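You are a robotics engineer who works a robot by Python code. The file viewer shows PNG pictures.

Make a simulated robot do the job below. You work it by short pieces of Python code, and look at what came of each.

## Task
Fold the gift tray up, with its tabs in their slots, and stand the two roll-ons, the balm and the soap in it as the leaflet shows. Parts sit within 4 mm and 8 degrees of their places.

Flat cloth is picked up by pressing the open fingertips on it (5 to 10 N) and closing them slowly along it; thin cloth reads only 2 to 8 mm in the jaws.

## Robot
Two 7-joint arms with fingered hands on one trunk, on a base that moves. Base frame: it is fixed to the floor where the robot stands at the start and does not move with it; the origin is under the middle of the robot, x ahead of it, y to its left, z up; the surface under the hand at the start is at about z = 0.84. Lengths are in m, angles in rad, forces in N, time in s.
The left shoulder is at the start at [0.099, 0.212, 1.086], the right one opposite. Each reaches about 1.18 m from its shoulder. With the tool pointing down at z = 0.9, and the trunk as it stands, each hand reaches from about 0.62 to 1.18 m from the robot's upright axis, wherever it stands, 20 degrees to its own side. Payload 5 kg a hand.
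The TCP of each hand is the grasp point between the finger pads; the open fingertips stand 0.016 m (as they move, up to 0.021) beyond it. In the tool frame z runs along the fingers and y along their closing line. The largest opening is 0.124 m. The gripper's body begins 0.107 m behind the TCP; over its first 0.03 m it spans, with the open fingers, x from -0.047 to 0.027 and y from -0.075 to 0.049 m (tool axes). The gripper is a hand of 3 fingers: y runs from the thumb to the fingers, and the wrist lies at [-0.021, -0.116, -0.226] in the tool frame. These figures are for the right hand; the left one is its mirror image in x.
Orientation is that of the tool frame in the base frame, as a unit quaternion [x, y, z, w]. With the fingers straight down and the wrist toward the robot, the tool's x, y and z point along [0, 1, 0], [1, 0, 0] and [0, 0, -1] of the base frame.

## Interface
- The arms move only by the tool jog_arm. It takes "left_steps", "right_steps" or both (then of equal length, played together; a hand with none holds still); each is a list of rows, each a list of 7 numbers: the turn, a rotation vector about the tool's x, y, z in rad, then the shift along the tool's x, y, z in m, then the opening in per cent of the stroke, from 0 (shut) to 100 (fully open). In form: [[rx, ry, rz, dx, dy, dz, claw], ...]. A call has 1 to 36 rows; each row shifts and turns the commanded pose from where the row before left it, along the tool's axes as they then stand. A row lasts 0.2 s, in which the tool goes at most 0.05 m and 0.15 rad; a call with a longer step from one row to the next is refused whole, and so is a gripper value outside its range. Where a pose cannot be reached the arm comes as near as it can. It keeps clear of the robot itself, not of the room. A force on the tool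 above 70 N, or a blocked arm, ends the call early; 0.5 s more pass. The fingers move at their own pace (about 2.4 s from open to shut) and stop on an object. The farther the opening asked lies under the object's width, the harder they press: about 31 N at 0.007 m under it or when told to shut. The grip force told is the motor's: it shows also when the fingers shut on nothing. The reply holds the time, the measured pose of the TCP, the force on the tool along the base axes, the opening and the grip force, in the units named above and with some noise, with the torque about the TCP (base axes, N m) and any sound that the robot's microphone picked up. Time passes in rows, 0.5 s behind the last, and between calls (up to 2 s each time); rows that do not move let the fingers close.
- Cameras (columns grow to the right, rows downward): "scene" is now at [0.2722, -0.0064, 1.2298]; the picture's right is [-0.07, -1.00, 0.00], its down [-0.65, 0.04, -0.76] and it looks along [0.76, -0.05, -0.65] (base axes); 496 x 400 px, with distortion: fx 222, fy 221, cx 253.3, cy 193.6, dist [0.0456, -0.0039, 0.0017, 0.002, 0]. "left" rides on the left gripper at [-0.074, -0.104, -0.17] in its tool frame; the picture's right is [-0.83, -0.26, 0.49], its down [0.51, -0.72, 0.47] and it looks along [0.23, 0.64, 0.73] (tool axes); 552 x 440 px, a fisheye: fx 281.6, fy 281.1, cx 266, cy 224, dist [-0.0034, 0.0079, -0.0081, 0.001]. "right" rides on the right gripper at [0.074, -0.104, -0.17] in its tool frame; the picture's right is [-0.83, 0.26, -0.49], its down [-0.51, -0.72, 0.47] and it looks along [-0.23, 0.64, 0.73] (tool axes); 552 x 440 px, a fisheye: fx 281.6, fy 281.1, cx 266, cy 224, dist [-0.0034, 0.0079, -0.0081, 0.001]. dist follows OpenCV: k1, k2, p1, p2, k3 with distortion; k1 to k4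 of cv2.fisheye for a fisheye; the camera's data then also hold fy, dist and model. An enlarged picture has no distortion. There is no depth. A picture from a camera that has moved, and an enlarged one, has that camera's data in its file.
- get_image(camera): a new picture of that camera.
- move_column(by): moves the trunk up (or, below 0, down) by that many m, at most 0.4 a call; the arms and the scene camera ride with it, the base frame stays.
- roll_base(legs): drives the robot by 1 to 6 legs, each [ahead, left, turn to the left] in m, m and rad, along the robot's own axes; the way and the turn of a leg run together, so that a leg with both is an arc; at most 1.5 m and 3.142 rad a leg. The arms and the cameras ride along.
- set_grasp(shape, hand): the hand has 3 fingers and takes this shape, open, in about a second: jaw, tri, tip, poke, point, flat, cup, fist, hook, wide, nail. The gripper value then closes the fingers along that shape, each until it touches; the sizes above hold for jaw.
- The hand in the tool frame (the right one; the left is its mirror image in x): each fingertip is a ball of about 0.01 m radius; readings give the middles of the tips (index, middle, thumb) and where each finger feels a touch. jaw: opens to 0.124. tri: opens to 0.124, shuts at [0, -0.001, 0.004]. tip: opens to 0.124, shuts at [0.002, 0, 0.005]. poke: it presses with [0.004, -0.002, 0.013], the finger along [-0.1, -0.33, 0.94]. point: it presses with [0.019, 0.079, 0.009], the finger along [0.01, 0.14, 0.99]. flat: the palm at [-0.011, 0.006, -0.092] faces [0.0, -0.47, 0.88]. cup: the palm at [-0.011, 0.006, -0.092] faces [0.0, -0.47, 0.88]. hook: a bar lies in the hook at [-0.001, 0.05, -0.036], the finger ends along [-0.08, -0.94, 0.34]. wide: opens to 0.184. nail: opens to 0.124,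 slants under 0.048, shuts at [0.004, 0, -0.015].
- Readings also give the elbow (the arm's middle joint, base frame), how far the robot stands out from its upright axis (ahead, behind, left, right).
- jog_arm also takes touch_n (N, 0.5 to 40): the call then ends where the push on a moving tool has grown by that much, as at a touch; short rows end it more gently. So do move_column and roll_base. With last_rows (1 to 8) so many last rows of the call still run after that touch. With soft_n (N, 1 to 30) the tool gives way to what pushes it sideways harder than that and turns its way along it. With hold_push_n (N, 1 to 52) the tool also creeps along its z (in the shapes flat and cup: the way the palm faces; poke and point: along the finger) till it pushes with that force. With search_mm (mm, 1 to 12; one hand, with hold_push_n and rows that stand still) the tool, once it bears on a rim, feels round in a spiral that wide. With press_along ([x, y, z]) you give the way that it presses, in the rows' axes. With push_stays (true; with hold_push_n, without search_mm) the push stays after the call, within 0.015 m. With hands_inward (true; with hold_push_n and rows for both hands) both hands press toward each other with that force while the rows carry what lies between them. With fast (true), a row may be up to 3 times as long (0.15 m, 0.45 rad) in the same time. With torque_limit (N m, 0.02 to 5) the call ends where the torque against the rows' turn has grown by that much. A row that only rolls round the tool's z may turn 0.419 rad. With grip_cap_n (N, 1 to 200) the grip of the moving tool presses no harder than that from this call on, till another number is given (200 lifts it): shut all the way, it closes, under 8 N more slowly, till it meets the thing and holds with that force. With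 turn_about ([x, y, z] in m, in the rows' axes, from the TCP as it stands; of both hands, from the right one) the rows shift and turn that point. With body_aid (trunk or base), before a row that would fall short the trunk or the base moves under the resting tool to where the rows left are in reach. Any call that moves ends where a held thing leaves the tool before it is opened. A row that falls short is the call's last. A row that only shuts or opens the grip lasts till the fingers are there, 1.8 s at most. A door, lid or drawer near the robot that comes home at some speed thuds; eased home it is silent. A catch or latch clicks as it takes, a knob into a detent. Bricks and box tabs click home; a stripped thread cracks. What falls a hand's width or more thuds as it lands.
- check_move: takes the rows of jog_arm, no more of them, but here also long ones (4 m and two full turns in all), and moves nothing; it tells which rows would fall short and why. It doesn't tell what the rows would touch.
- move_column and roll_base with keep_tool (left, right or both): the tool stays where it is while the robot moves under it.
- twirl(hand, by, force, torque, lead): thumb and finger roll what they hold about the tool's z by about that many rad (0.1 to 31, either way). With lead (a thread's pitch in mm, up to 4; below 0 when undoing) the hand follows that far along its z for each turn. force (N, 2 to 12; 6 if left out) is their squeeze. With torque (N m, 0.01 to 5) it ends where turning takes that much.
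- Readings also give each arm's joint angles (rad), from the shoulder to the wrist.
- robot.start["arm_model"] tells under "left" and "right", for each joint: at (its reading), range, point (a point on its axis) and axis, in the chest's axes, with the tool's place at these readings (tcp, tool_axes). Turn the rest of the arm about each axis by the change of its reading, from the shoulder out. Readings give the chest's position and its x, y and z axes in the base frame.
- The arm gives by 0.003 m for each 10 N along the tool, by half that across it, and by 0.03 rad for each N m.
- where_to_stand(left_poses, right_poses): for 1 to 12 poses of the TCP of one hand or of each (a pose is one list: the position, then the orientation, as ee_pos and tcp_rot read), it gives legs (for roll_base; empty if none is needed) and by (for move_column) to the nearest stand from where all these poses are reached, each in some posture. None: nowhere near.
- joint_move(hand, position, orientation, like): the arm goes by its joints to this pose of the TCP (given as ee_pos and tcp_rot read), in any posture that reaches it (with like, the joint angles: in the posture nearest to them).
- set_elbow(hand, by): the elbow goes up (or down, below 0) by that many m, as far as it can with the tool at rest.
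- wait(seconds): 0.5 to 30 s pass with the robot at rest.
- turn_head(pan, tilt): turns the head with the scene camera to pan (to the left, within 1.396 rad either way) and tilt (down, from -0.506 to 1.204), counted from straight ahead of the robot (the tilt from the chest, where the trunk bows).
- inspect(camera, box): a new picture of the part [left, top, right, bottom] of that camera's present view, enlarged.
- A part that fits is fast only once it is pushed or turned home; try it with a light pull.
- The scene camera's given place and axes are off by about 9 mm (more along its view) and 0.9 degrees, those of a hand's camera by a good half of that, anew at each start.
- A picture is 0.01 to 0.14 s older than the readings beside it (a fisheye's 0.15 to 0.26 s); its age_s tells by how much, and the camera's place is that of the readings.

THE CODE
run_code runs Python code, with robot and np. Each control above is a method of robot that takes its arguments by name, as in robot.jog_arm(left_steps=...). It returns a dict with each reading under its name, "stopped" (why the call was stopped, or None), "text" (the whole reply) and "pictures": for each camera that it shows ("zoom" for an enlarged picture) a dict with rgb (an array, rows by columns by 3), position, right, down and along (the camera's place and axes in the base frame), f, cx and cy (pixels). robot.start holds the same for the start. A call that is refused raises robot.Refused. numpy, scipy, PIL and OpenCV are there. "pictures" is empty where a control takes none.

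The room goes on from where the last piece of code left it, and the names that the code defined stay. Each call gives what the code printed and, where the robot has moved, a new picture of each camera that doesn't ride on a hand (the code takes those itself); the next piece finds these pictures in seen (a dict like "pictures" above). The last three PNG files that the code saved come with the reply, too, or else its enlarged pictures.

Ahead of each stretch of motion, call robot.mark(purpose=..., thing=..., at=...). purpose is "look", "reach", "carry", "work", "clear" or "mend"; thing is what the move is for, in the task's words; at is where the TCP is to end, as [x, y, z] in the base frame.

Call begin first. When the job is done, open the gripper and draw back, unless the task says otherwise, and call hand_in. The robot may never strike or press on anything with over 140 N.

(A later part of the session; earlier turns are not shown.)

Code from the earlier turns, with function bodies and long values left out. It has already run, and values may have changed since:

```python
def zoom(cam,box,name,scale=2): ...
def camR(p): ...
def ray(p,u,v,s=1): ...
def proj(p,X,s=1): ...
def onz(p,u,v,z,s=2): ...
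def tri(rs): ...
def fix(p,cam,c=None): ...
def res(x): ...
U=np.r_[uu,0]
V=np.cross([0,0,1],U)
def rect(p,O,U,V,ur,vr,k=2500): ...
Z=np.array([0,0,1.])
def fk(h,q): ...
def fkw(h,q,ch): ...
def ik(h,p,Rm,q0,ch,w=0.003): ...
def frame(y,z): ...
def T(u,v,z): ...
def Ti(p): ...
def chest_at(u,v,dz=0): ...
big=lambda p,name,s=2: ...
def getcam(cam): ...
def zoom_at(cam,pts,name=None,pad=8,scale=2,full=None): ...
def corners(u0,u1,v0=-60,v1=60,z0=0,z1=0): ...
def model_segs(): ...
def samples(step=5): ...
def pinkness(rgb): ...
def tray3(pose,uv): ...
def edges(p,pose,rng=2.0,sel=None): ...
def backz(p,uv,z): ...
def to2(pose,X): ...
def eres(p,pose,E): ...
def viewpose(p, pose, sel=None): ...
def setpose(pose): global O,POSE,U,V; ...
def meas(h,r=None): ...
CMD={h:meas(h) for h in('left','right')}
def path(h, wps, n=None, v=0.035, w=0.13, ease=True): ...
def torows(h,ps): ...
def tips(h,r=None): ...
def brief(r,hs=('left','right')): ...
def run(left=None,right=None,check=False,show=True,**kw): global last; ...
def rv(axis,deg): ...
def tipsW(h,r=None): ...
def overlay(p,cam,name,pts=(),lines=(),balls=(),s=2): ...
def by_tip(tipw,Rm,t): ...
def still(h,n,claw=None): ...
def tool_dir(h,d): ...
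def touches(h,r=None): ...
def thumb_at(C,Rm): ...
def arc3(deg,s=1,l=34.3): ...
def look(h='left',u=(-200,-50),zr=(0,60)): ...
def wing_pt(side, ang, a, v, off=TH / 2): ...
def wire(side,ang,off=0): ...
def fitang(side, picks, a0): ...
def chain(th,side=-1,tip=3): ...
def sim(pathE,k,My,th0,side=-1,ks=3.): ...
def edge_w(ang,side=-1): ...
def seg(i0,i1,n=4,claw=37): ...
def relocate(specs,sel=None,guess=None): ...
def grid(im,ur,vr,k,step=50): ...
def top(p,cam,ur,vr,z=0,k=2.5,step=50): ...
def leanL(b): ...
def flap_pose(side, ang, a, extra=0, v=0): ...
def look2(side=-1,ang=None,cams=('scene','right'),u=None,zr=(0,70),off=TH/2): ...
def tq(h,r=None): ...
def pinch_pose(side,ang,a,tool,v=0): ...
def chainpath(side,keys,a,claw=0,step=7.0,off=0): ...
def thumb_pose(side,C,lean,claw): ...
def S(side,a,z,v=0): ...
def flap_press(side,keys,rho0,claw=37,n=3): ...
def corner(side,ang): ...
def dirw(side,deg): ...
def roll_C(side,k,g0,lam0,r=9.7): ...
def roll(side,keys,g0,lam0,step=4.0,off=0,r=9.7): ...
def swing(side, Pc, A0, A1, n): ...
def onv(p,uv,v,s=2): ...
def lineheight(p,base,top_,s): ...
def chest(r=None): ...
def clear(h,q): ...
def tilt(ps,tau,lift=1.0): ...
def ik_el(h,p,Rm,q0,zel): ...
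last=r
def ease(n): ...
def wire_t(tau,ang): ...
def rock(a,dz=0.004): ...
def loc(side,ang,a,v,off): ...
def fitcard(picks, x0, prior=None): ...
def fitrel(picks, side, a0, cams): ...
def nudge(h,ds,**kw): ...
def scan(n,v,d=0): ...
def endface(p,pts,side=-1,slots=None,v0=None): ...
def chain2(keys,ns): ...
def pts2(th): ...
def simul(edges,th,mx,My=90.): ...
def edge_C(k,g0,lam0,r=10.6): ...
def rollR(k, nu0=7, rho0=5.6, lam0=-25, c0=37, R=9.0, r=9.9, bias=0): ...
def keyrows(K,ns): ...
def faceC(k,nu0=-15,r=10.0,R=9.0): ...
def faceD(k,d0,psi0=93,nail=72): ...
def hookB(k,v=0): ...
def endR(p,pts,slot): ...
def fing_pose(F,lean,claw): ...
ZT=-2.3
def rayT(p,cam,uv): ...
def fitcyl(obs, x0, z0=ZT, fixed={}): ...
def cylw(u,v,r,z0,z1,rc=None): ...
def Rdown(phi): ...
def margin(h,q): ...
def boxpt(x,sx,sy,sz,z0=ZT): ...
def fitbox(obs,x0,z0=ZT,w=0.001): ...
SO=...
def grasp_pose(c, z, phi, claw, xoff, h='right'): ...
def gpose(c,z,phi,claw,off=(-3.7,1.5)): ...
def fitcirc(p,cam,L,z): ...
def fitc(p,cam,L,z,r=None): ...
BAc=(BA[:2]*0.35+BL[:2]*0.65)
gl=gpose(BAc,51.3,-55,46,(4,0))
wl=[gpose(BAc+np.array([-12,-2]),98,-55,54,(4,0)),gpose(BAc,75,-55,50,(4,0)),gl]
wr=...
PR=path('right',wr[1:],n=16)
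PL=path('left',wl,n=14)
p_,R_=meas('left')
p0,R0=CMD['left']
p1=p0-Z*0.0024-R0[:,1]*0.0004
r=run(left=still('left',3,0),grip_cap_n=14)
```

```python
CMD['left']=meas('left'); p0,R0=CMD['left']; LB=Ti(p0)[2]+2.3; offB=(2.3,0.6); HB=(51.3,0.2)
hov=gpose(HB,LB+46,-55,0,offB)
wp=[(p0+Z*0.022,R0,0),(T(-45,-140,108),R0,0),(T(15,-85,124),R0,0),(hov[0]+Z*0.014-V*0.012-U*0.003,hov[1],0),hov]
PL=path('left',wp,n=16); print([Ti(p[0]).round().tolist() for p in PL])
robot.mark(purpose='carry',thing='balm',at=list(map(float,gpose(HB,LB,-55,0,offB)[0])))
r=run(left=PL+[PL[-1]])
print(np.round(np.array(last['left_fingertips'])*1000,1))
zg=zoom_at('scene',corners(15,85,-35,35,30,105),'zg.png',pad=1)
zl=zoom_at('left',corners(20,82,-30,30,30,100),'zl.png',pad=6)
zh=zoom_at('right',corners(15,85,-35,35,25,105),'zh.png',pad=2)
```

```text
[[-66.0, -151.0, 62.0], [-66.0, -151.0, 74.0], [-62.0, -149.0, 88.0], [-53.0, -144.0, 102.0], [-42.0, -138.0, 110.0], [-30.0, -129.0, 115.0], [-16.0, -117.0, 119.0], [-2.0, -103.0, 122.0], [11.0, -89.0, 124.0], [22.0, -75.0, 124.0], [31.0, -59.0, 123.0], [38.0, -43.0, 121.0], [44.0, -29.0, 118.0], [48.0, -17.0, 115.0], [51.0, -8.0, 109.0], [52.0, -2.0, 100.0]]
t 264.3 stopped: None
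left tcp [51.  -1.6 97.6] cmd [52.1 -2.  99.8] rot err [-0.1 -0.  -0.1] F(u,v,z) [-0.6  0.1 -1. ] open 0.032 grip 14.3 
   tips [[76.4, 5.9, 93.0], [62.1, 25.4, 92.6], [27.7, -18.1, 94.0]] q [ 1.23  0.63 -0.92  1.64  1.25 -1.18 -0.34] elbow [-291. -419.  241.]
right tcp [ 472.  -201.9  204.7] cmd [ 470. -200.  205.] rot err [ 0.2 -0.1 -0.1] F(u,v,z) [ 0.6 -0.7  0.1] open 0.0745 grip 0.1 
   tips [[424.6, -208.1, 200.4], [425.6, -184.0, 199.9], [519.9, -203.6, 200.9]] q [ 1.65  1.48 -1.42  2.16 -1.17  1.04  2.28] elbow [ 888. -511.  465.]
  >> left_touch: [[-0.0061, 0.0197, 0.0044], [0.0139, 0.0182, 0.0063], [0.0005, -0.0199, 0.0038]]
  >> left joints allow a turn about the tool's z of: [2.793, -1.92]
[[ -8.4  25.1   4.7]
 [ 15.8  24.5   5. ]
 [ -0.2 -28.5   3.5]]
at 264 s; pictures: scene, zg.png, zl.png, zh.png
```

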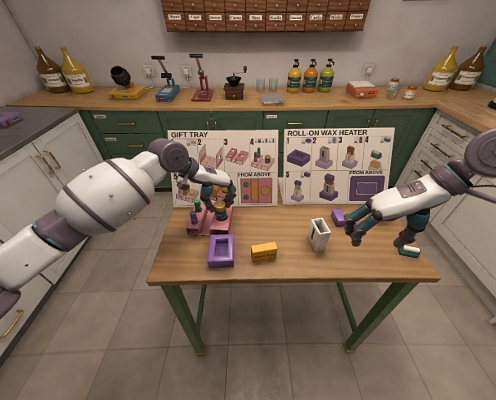

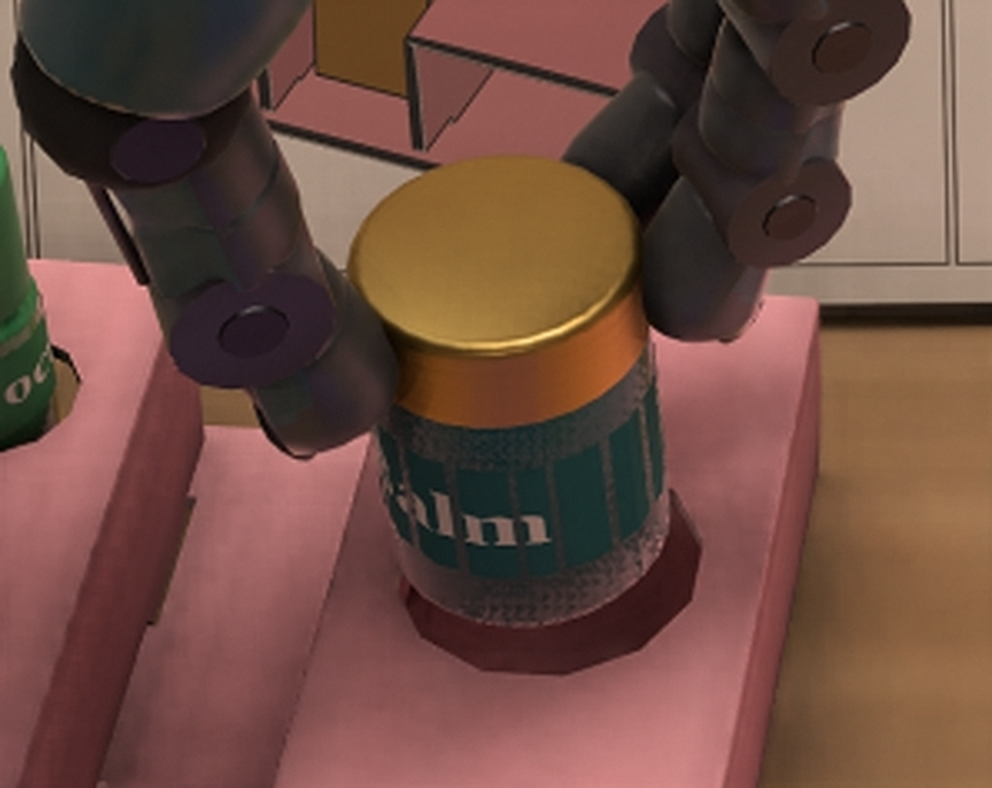

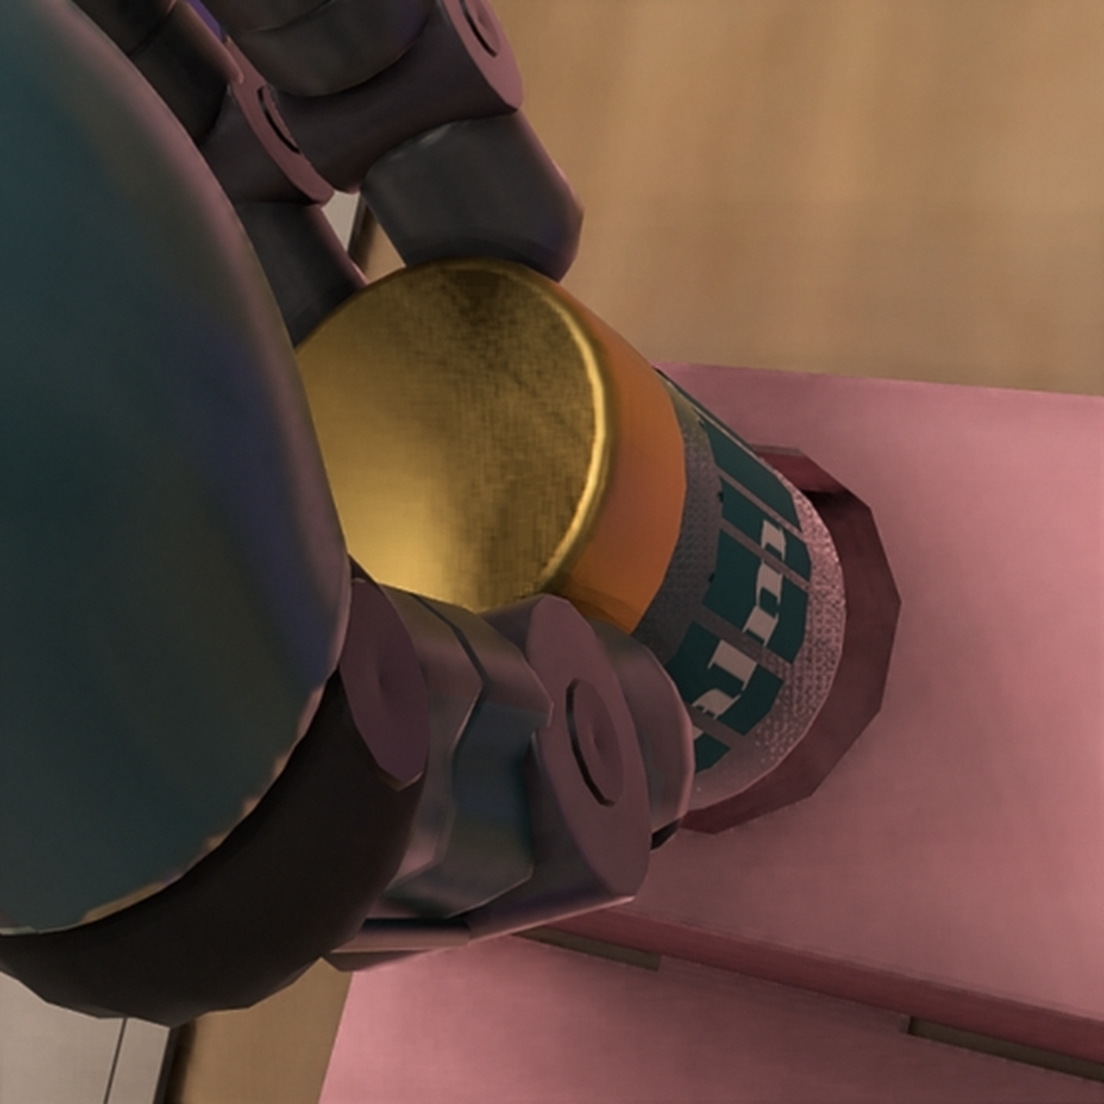

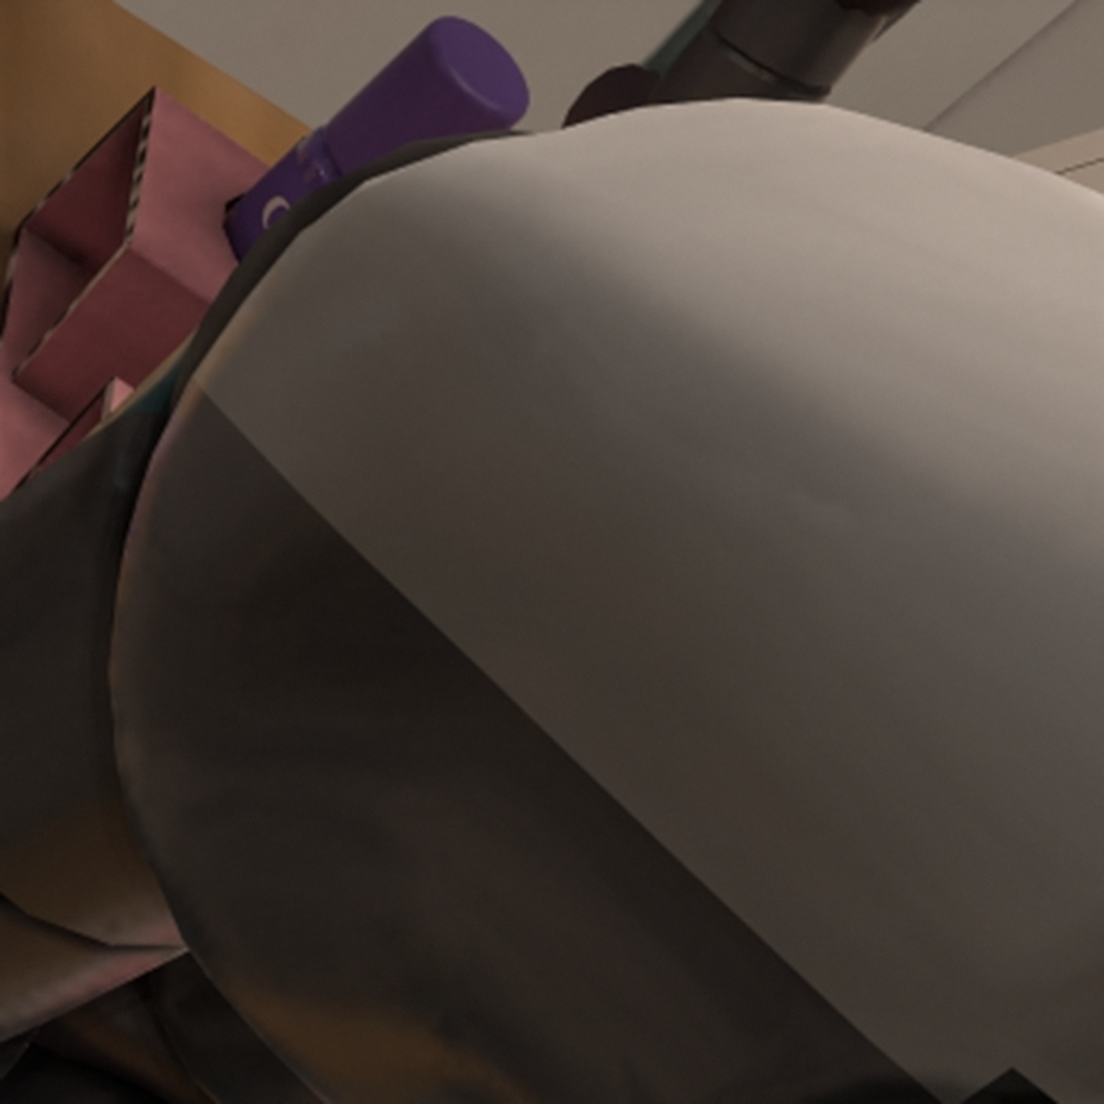

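```python
p_,R_=meas('left'); print('cam by readings',Ti(p_+R_@np.array([-0.074,-0.104,-0.17])).round(1),'cam now',Ti(zl['position']).round(1))
for zb in (43.8,45.5):
  fitc(zg,'scene',[(402,570),(425,600),(470,621),(520,628),(575,620),(625,595),(660,555),(669,520)],zb,20.5)
  fitc(zl,'left',[(815,505),(838,555),(846,615),(835,680),(805,735),(755,783),(700,810)],zb,20.5)
  fitc(zg,'scene',[(348,270),(365,225),(415,180),(480,157),(550,157),(610,186),(642,245),(615,305),(550,347),(480,358),(410,345),(365,312)],zb+54.5,20.3)
  fitc(zl,'left',[(300,343),(360,290),(420,262),(480,257),(540,274),(590,330),(614,420),(596,520),(548,590)],zb+54.5,20.3)
fitc(zg,'scene',[(403,590),(420,637),(480,671),(565,675),(642,652),(693,602),(703,543),(674,489)],35.3,23)
fitc(zl,'left',[(797,447),(870,509),(902,600),(881,708),(812,795),(715,834)],35.3,23)
```

```text
cam by readings [   7.7 -122.   267.4] cam now [   7.1 -121.2  266. ]
scene z 43.8 circle [49.5 -0.1 20.5] res [-0.2  0.  -0.1  0.   0.2  0.1 -0.1 -0.3]
left z 43.8 circle [48.3  0.7 20.5] res [ 0.1 -0.1 -0.   0.1 -0.  -0.1  0.1]
scene z 98.3 circle [49.3  0.8 20.5] res [ 0.3 -0.2 -0.   0.4  0.6 -0.   0.  -0.   0.4  0.2  0.2  0.1]
left z 98.3 circle [48.4  0.7 20.3] res [ 0.  -0.1  0.  -0.1  0.1 -0.2  0.   0.3 -0.2]
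scene z 45.5 circle [49.9 -1.7 20.4] res [-0.3  0.  -0.1  0.   0.2  0.1 -0.1 -0.3]
left z 45.5 circle [48.  -0.  20.5] res [ 0.  -0.1 -0.   0.1  0.  -0.1  0. ]
scene z 100.0 circle [49.8 -1.  20.5] res [ 0.3 -0.2 -0.   0.4  0.6 -0.   0.  -0.   0.3  0.2  0.2  0.1]
left z 100.0 circle [47.7 -0.5 20.2] res [-0.1 -0.1 -0.  -0.   0.2 -0.1 -0.   0.2 -0.4]
scene z 35.3 circle [51.7  0.2 22.9] res [-0.6  0.3  0.  -0.4  0.2  0.  -0.4 -0.1]
left z 35.3 circle [50.4  0.7 23. ] res [-0.1 -0.1  0.2  0.  -0.1 -0.2]
at 264 s; pictures: none, as the robot has not moved
```

```python
r=nudge('left',[(1.2,0.1,-2),(2.1,0.2,-4.5),(2.1,0.2,-6.5)])
zg=zoom_at('scene',corners(15,85,-35,35,30,105),'zg.png',pad=1)
zl=zoom_at('left',corners(20,82,-30,30,30,100),'zl.png',pad=6)
```

```text
t 265.3 stopped: None
left tcp [53.3 -2.7 90.4] cmd [54.2 -1.8 93.3] rot err [-0.1  0.1 -0.1] F(u,v,z) [ 1.   1.  -0.6] open 0.032 grip 14.1 
   tips [[78.7, 4.8, 85.8], [64.4, 24.3, 85.4], [30.1, -19.2, 86.8]] q [ 1.22  0.62 -0.92  1.64  1.25 -1.17 -0.34] elbow [-291. -417.  239.]
right tcp [ 472.  -201.7  204.5] cmd [ 470. -200.  205.] rot err [ 0.2 -0.1 -0.1] F(u,v,z) [ 0.4 -0.8 -0.2] open 0.0745 grip 0.1 
   tips [[424.6, -207.9, 200.2], [425.6, -183.8, 199.7], [519.9, -203.3, 200.7]] q [ 1.65  1.48 -1.42  2.16 -1.16  1.04  2.28] elbow [ 888. -511.  465.]
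  >> left_touch: [[-0.0064, 0.0193, 0.0051], [0.0131, 0.0179, 0.0057], [-0.0001, -0.0195, 0.0048]]
  >> left joints allow a turn about the tool's z of: [2.793, -1.92]
at 265 s; pictures: scene, zg.png, zl.png
```

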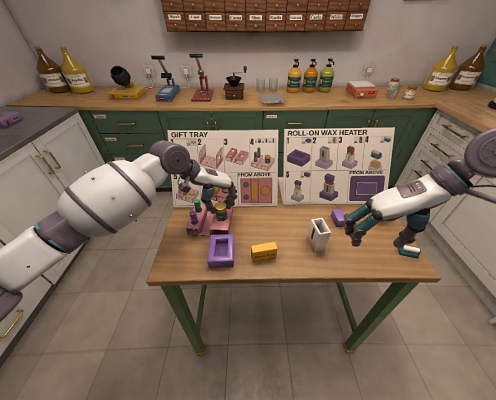

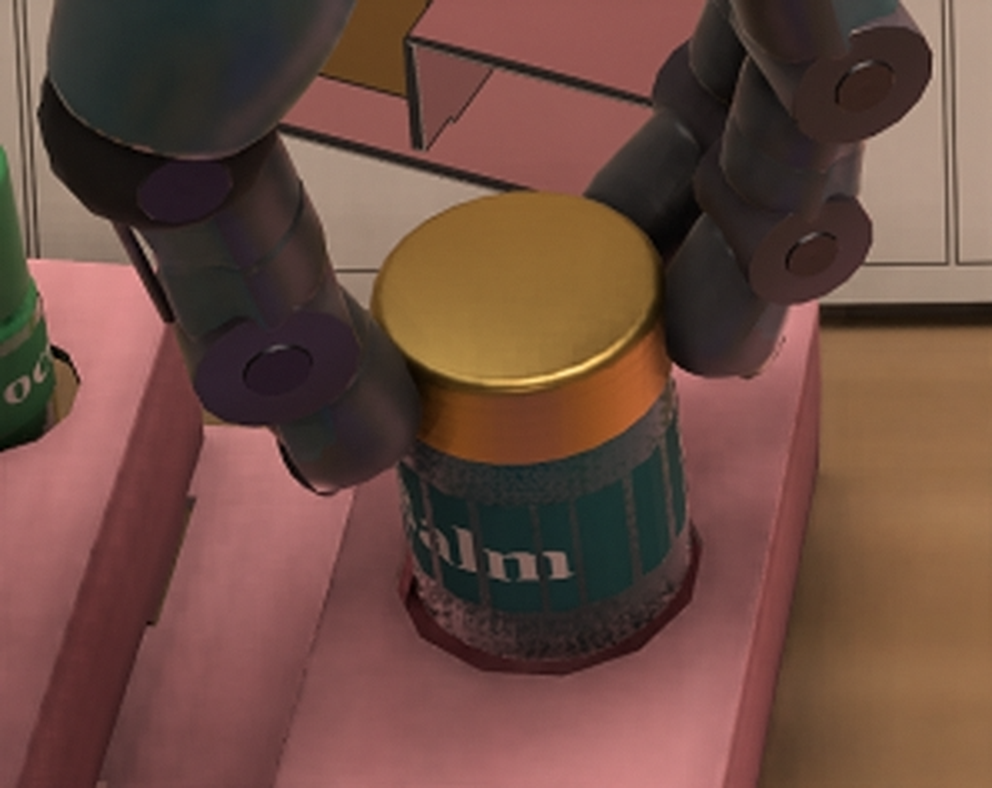

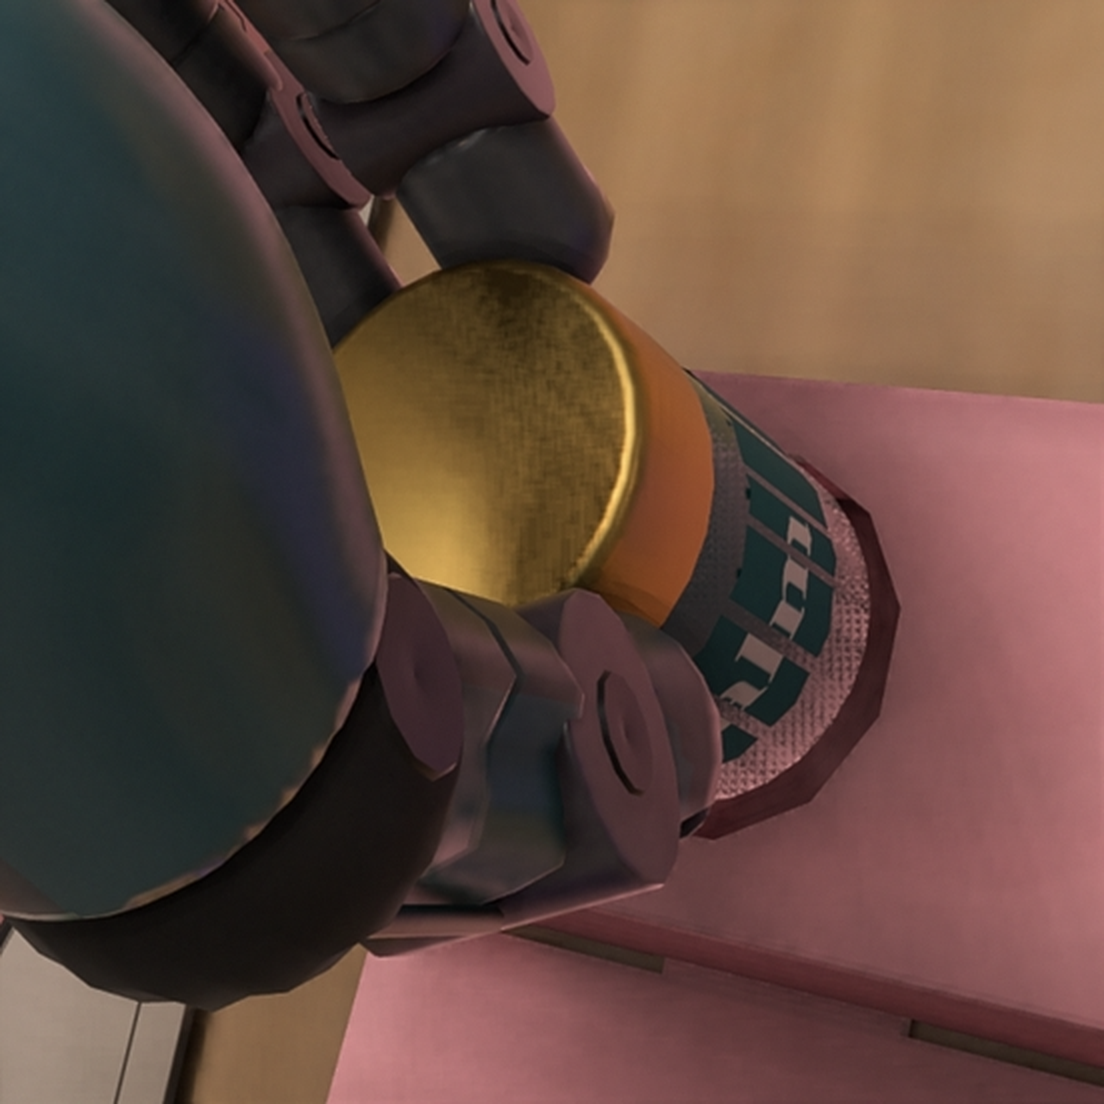

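```python
r=nudge('left',[(-0.005*d,0.005*d,-d) for d in (2,5,9,14,19,24,29,32.5,35,36.5,38,39.5)],touch_n=3)
zg=zoom_at('scene',corners(5,95,-62,35,0,75),'zg.png',pad=1)
zl=zoom_at('left',corners(15,85,-45,30,0,60),'zl.png',pad=6)
```

```text
t 268.3 stopped: stopped in row 12 (left hand): the force on the tool changed by as much as was asked; the commanded pose now lies on the row's line, as far along as the tool got
left tcp [53.1 -1.3 53.4] cmd [53.1 -1.3 53.4] rot err [0. 0. 0.] F(u,v,z) [ 0.4  0.2 -0.3] open 0.0322 grip 14.3 
   tips [[78.5, 6.2, 48.8], [64.1, 25.7, 48.4], [29.6, -16.8, 49.7]] q [ 1.18  0.61 -0.93  1.6   1.23 -1.13 -0.38] elbow [-286. -424.  222.]
right tcp [ 472.  -201.8  204.5] cmd [ 470. -200.  205.] rot err [ 0.2 -0.1 -0.1] F(u,v,z) [ 0.   0.  -0.4] open 0.0745 grip 0.0 
   tips [[424.6, -208.0, 200.2], [425.6, -183.9, 199.7], [520.0, -203.4, 200.7]] q [ 1.65  1.48 -1.42  2.16 -1.17  1.04  2.28] elbow [ 888. -511.  465.]
  >> left_touch: [[-0.0052, 0.0193, 0.0049], [0.0125, 0.0184, 0.0061], [-0.0003, -0.0205, 0.0043]]
  >> left joints allow a turn about the tool's z of: [2.793, -1.92]
  >> stopped in row 12 (left hand): the force on the tool changed by as much as was asked; the commanded pose now lies on the row's line, as far along as the tool got
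at 268 s; pictures: scene, zg.png, zl.png
```

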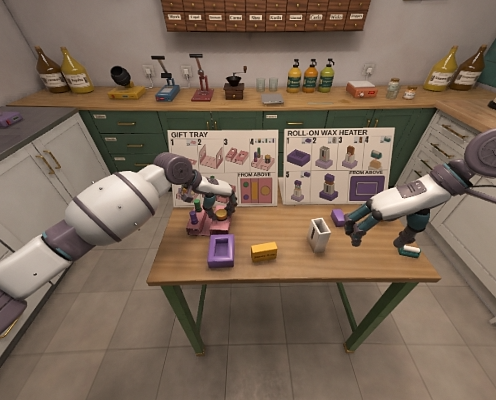

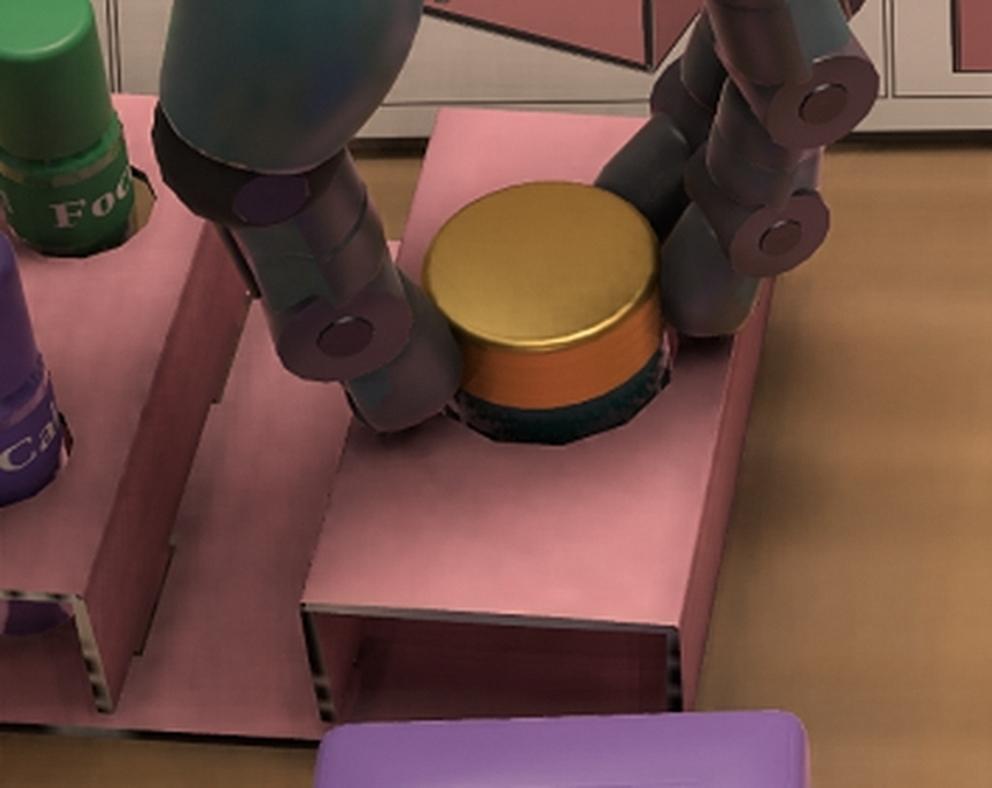

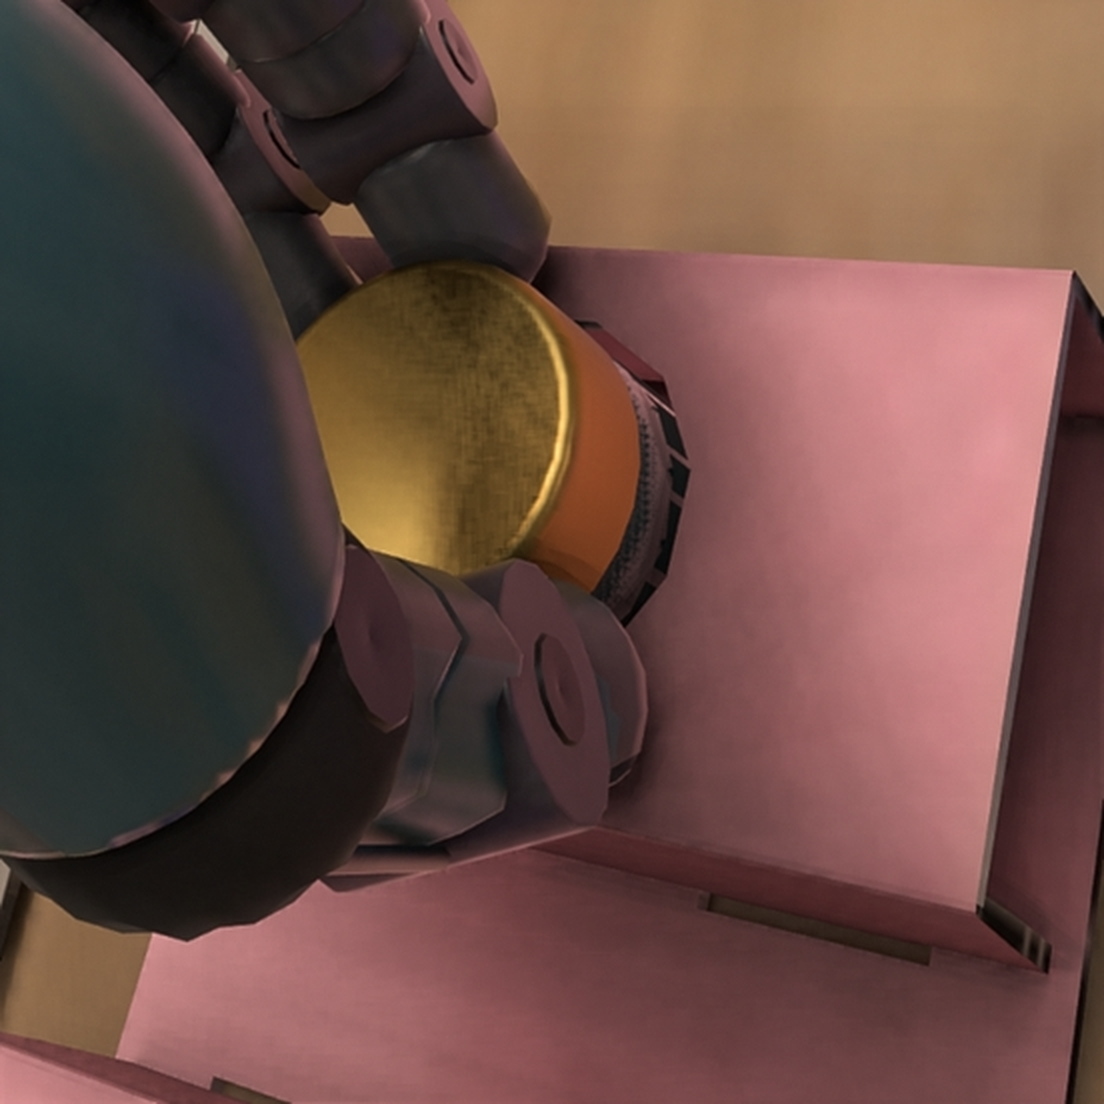

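```python
CMD['left']=meas('left'); p0,R0=CMD['left']
robot.mark(purpose='clear',thing='balm',at=list(map(float,p0+Z*0.035)))
r=run(left=[(p0+Z*0.0005,R0,42),(p0+Z*0.006,R0,45),(p0+Z*0.018,R0,48),(p0+Z*0.035+U*0.003,R0,52)],show=False); print(r['stopped'])
phiS=SO[2]-90; offS=(3.6,0)
hov=gpose(SO[:2],88,phiS,80,offS)
PL=path('left',[(T(110,-45,112),Rdown(-62),62),(T(190,-118,106),Rdown(-71),76),hov],n=11); print([Ti(p[0]).round().tolist() for p in PL])
robot.mark(purpose='reach',thing='soap',at=list(map(float,gpose(SO[:2],50,phiS,80,offS)[0])))
r=run(left=PL+[PL[-1]])
print(np.round(np.array(last['left_fingertips'])*1000,1))
zd=zoom_at('scene',corners(-70,95,-62,62,0,85),'zd.png',pad=2)
zg=zoom_at('scene',corners(145,280,-165,-100,0,100),'zg.png',pad=1)
zl=zoom_at('left',corners(160,260,-160,-105,0,55),'zl.png',pad=8)
```

```text
None
[[66.0, -9.0, 95.0], [79.0, -19.0, 102.0], [94.0, -31.0, 109.0], [110.0, -45.0, 112.0], [127.0, -60.0, 112.0], [145.0, -76.0, 111.0], [162.0, -92.0, 110.0], [178.0, -107.0, 108.0], [192.0, -120.0, 106.0], [203.0, -129.0, 97.0], [212.0, -136.0, 88.0]]
t 273.4 stopped: None
left tcp [ 212.8 -137.7   89.3] cmd [ 211.7 -136.3   88. ] rot err [0.5 0.1 0.4] F(u,v,z) [0.5 0.4 0.3] open 0.1004 grip 0.1 
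   tips [[272.2, -129.7, 84.0], [264.5, -105.4, 84.4], [154.3, -153.7, 86.1]] q [ 1.18  0.52 -1.03  1.91  1.2  -1.25 -0.29] elbow [-248. -406.  206.]
right tcp [ 471.9 -201.7  204.7] cmd [ 470. -200.  205.] rot err [ 0.2 -0.1 -0.1] F(u,v,z) [-0.1 -0.4  0.2] open 0.0745 grip 0.1 
   tips [[424.5, -207.9, 200.4], [425.5, -183.9, 199.9], [519.8, -203.4, 200.9]] q [ 1.65  1.48 -1.42  2.16 -1.16  1.04  2.28] elbow [ 888. -511.  465.]
  >> left joints allow a turn about the tool's z of: [2.967, -1.745]
[[ -9.1  59.3   4.9]
 [ 16.4  58.8   4.4]
 [  1.2 -60.6   3.7]]
at 273 s; pictures: scene, zd.png, zg.png, zl.png
```

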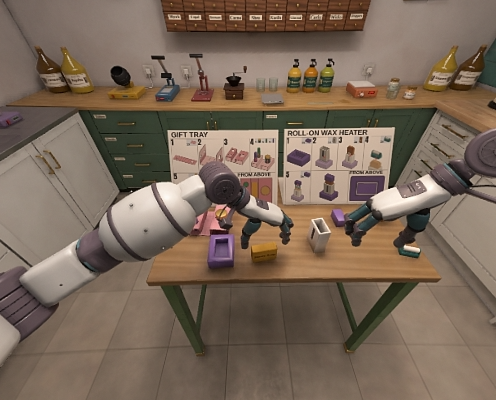

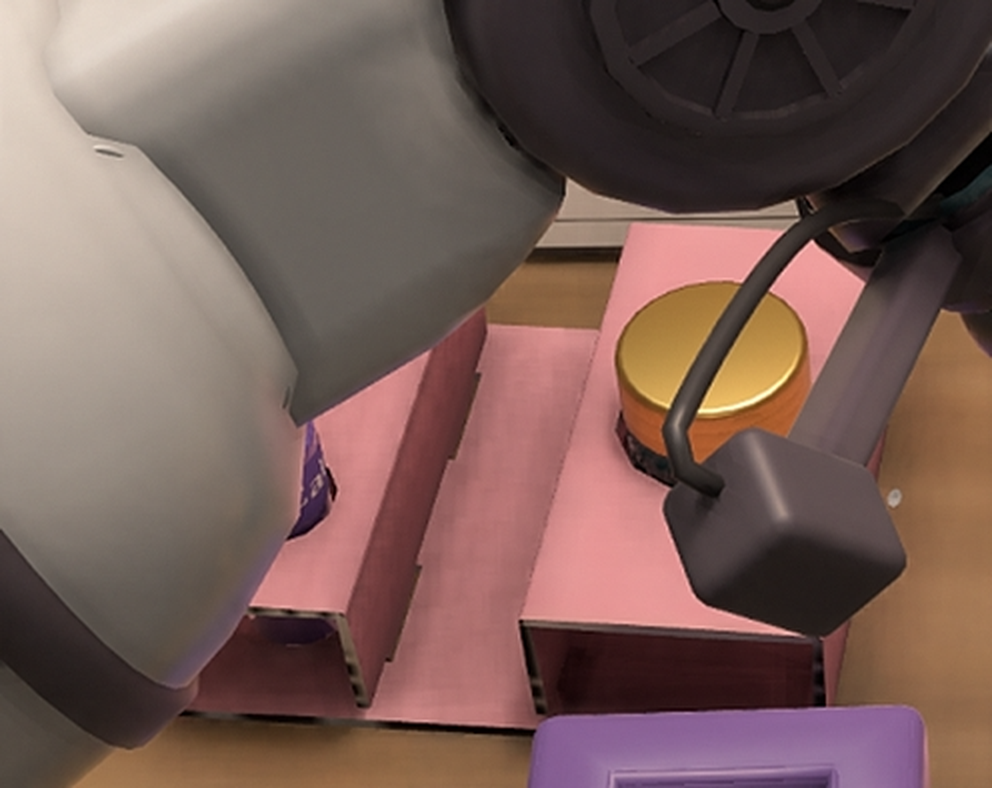

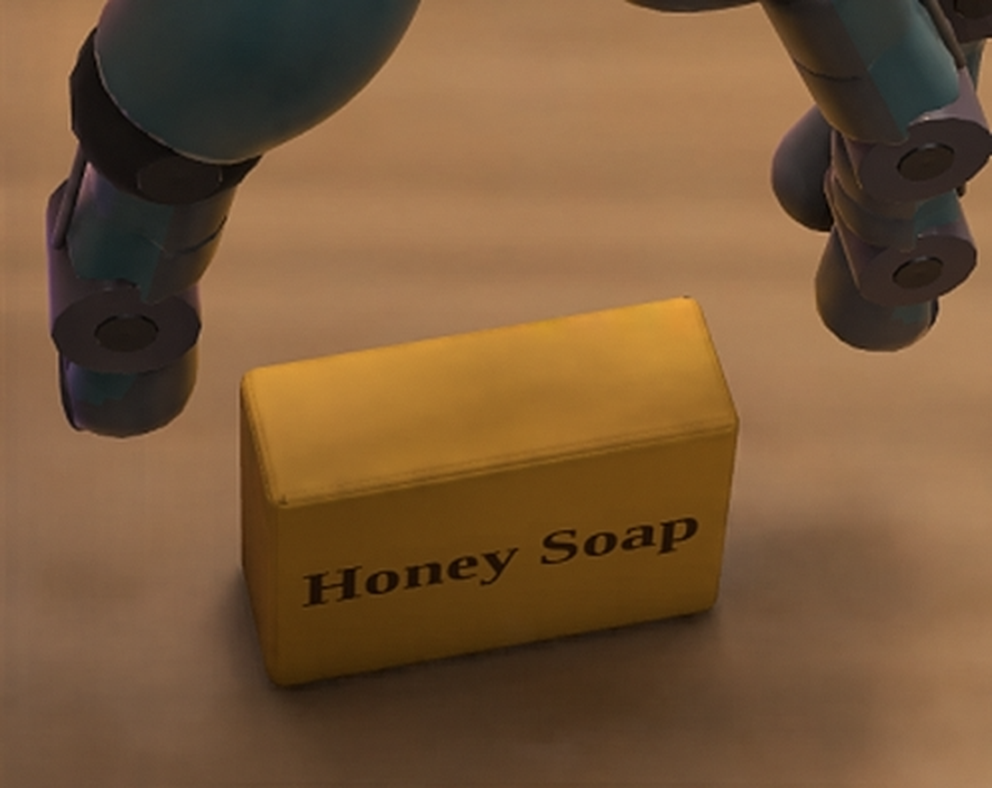

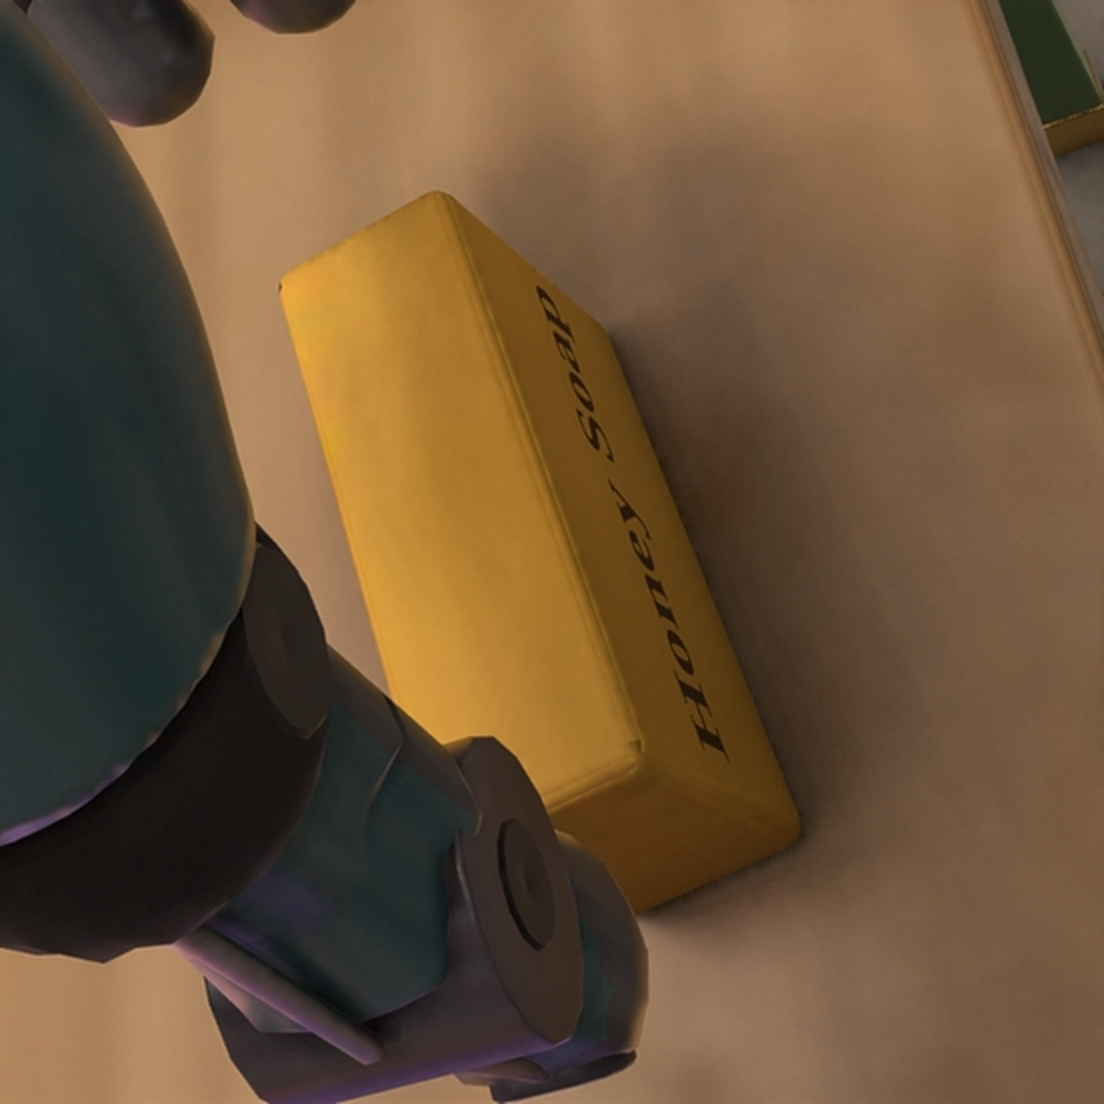

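```python
ol=[(zl,'left',s,uv) for s,uv in (((1,1,1),(276,283)),((1,-1,1),(444,186)),((-1,-1,1),(645,765)),((-1,-1,0),(808,836)),((1,-1,0),(608,333)))]
og=[(zg,'scene',s,uv) for s,uv in (((-1,1,1),(239,372)),((1,1,1),(695,294)),((1,-1,1),(741,424)),((-1,-1,1),(277,507)),((-1,-1,0),(274,690)),((1,-1,0),(718,607)),((-1,1,0),(241,566)))]
a=fitbox(ol,SO,w=0.3); b=fitbox(og,SO); c=fitbox(ol+og,SO)
def boxw(x,z0=ZT): 
    P=lambda *s:boxpt(x,*s,z0); return [[P(-1,-1,z),P(1,-1,z),P(1,1,z),P(-1,1,z),P(-1,-1,z)] for z in(0,1)]+[[P(i,j,0),P(i,j,1)] for i in(-1,1) for j in(-1,1)]
overlay(zl,'left','zl.png',lines=boxw(a),balls=tipsW('left')); overlay(zg,'scene','zg.png',lines=boxw(a),balls=tipsW('left'))
p_,R_=meas('left'); print('cam by readings',Ti(p_+R_@np.array([-0.074,-0.104,-0.17])).round(1),'cam now',Ti(zl['position']).round(1))
```

```text
box [ 209.6 -130.9   15.4   77.1   26.8   54.3] res [-0. -1.  0.  3. -0. -3.  0.  4.  0. -2.]
box [ 210.6 -132.8   16.2   78.8   26.3   54.6] res [ 2.  3.  1. -0. -0. -3. -3. -0. -0.  3. -1.  1.  1. -4.]
box [ 210.2 -131.5   16.    78.1   26.    53.4] res [  6.  -5.   0.  -1.   9.  -5.   5.   1.  -3.  -7.   2.   0.  -3.  -0.  -6.  -5.  -4.  -5.  -1.  -6.  -5.  -5.   1. -11.]
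cam by readings [ 135.1 -237.3  260.3] cam now [ 135.2 -236.1  259.2]
at 273 s; pictures: zl.png, zg.png
```

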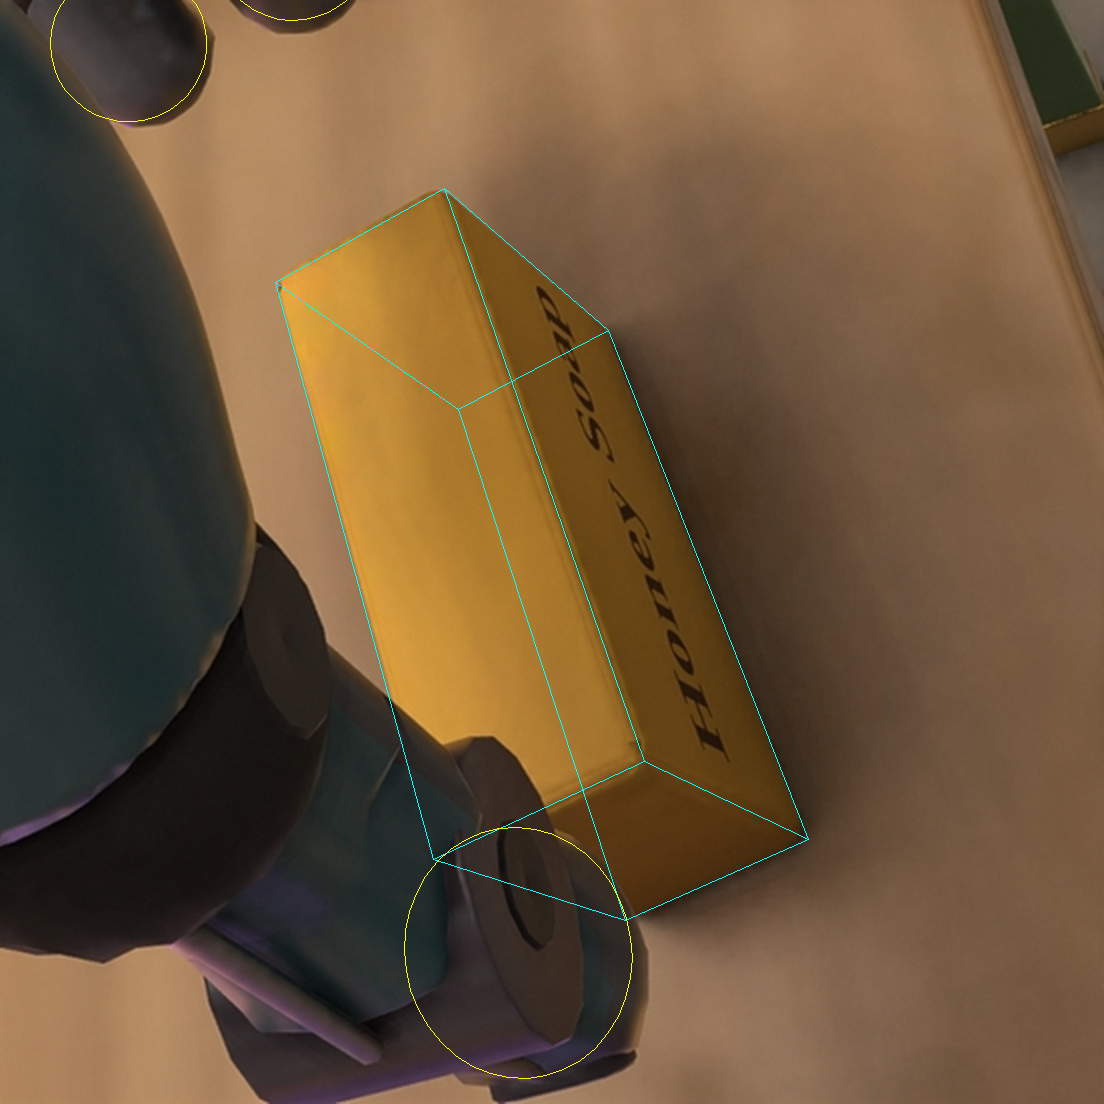

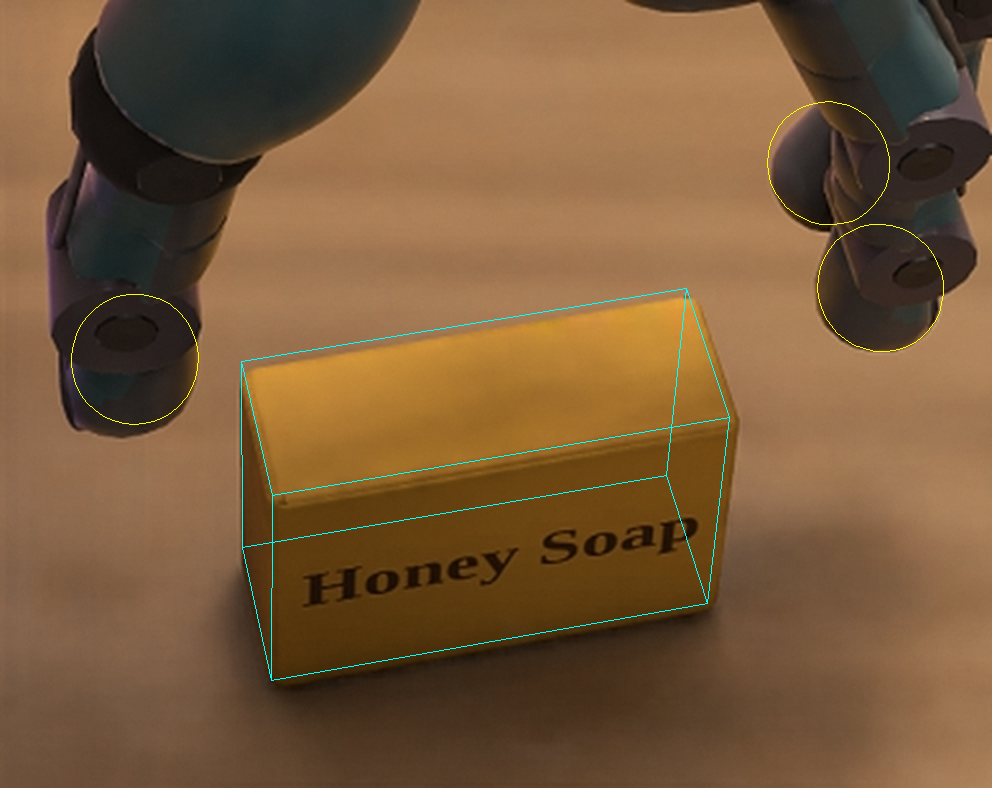

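```python
SOc=(210.2,-131.8); CMD['left']=meas('left')
g=gpose(SOc,49.3,-74.1,71,(3.6,0))
r=run(left=path('left',[gpose(SOc,68,-74.1,76,(3.6,0)),g],n=6)+[g])
p_,R_=meas('left'); print('soap in tool',(R_.T@(T(*SOc,52)-p_)*1000).round(1)); print(np.round(np.array(last['left_fingertips'])*1000,1))
zg=zoom_at('scene',corners(145,280,-165,-100,0,70),'zg.png',pad=1)
zl=zoom_at('left',corners(150,275,-160,-100,0,55),'zl.png',pad=8)
```

```text
t 275.3 stopped: None
left tcp [ 209.6 -134.5   49.9] cmd [ 211.2 -135.3   49.3] rot err [-0.1 -0.2 -0.4] F(u,v,z) [-0.2  0.   0.1] open 0.0881 grip 0.0 
   tips [[263.0, -129.2, 44.9], [255.7, -104.3, 45.1], [158.1, -148.9, 45.6]] q [ 1.13  0.52 -1.05  1.87  1.18 -1.19 -0.36] elbow [-246. -418.  192.]
right tcp [ 472.1 -201.7  204.6] cmd [ 470. -200.  205.] rot err [ 0.2 -0.1 -0.1] F(u,v,z) [-0.1 -0.2 -0.6] open 0.0745 grip 0.0 
   tips [[424.7, -207.9, 200.3], [425.7, -183.9, 199.8], [520.0, -203.4, 200.8]] q [ 1.65  1.48 -1.42  2.16 -1.16  1.04  2.28] elbow [ 888. -511.  465.]
  >> left joints allow a turn about the tool's z of: [2.967, -2.443]
soap in tool [ 2.4  1.3 -2.1]
[[ -9.2  52.8   5. ]
 [ 16.7  52.5   5. ]
 [ -0.1 -53.5   4.2]]
at 275 s; pictures: scene, zg.png, zl.png
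```

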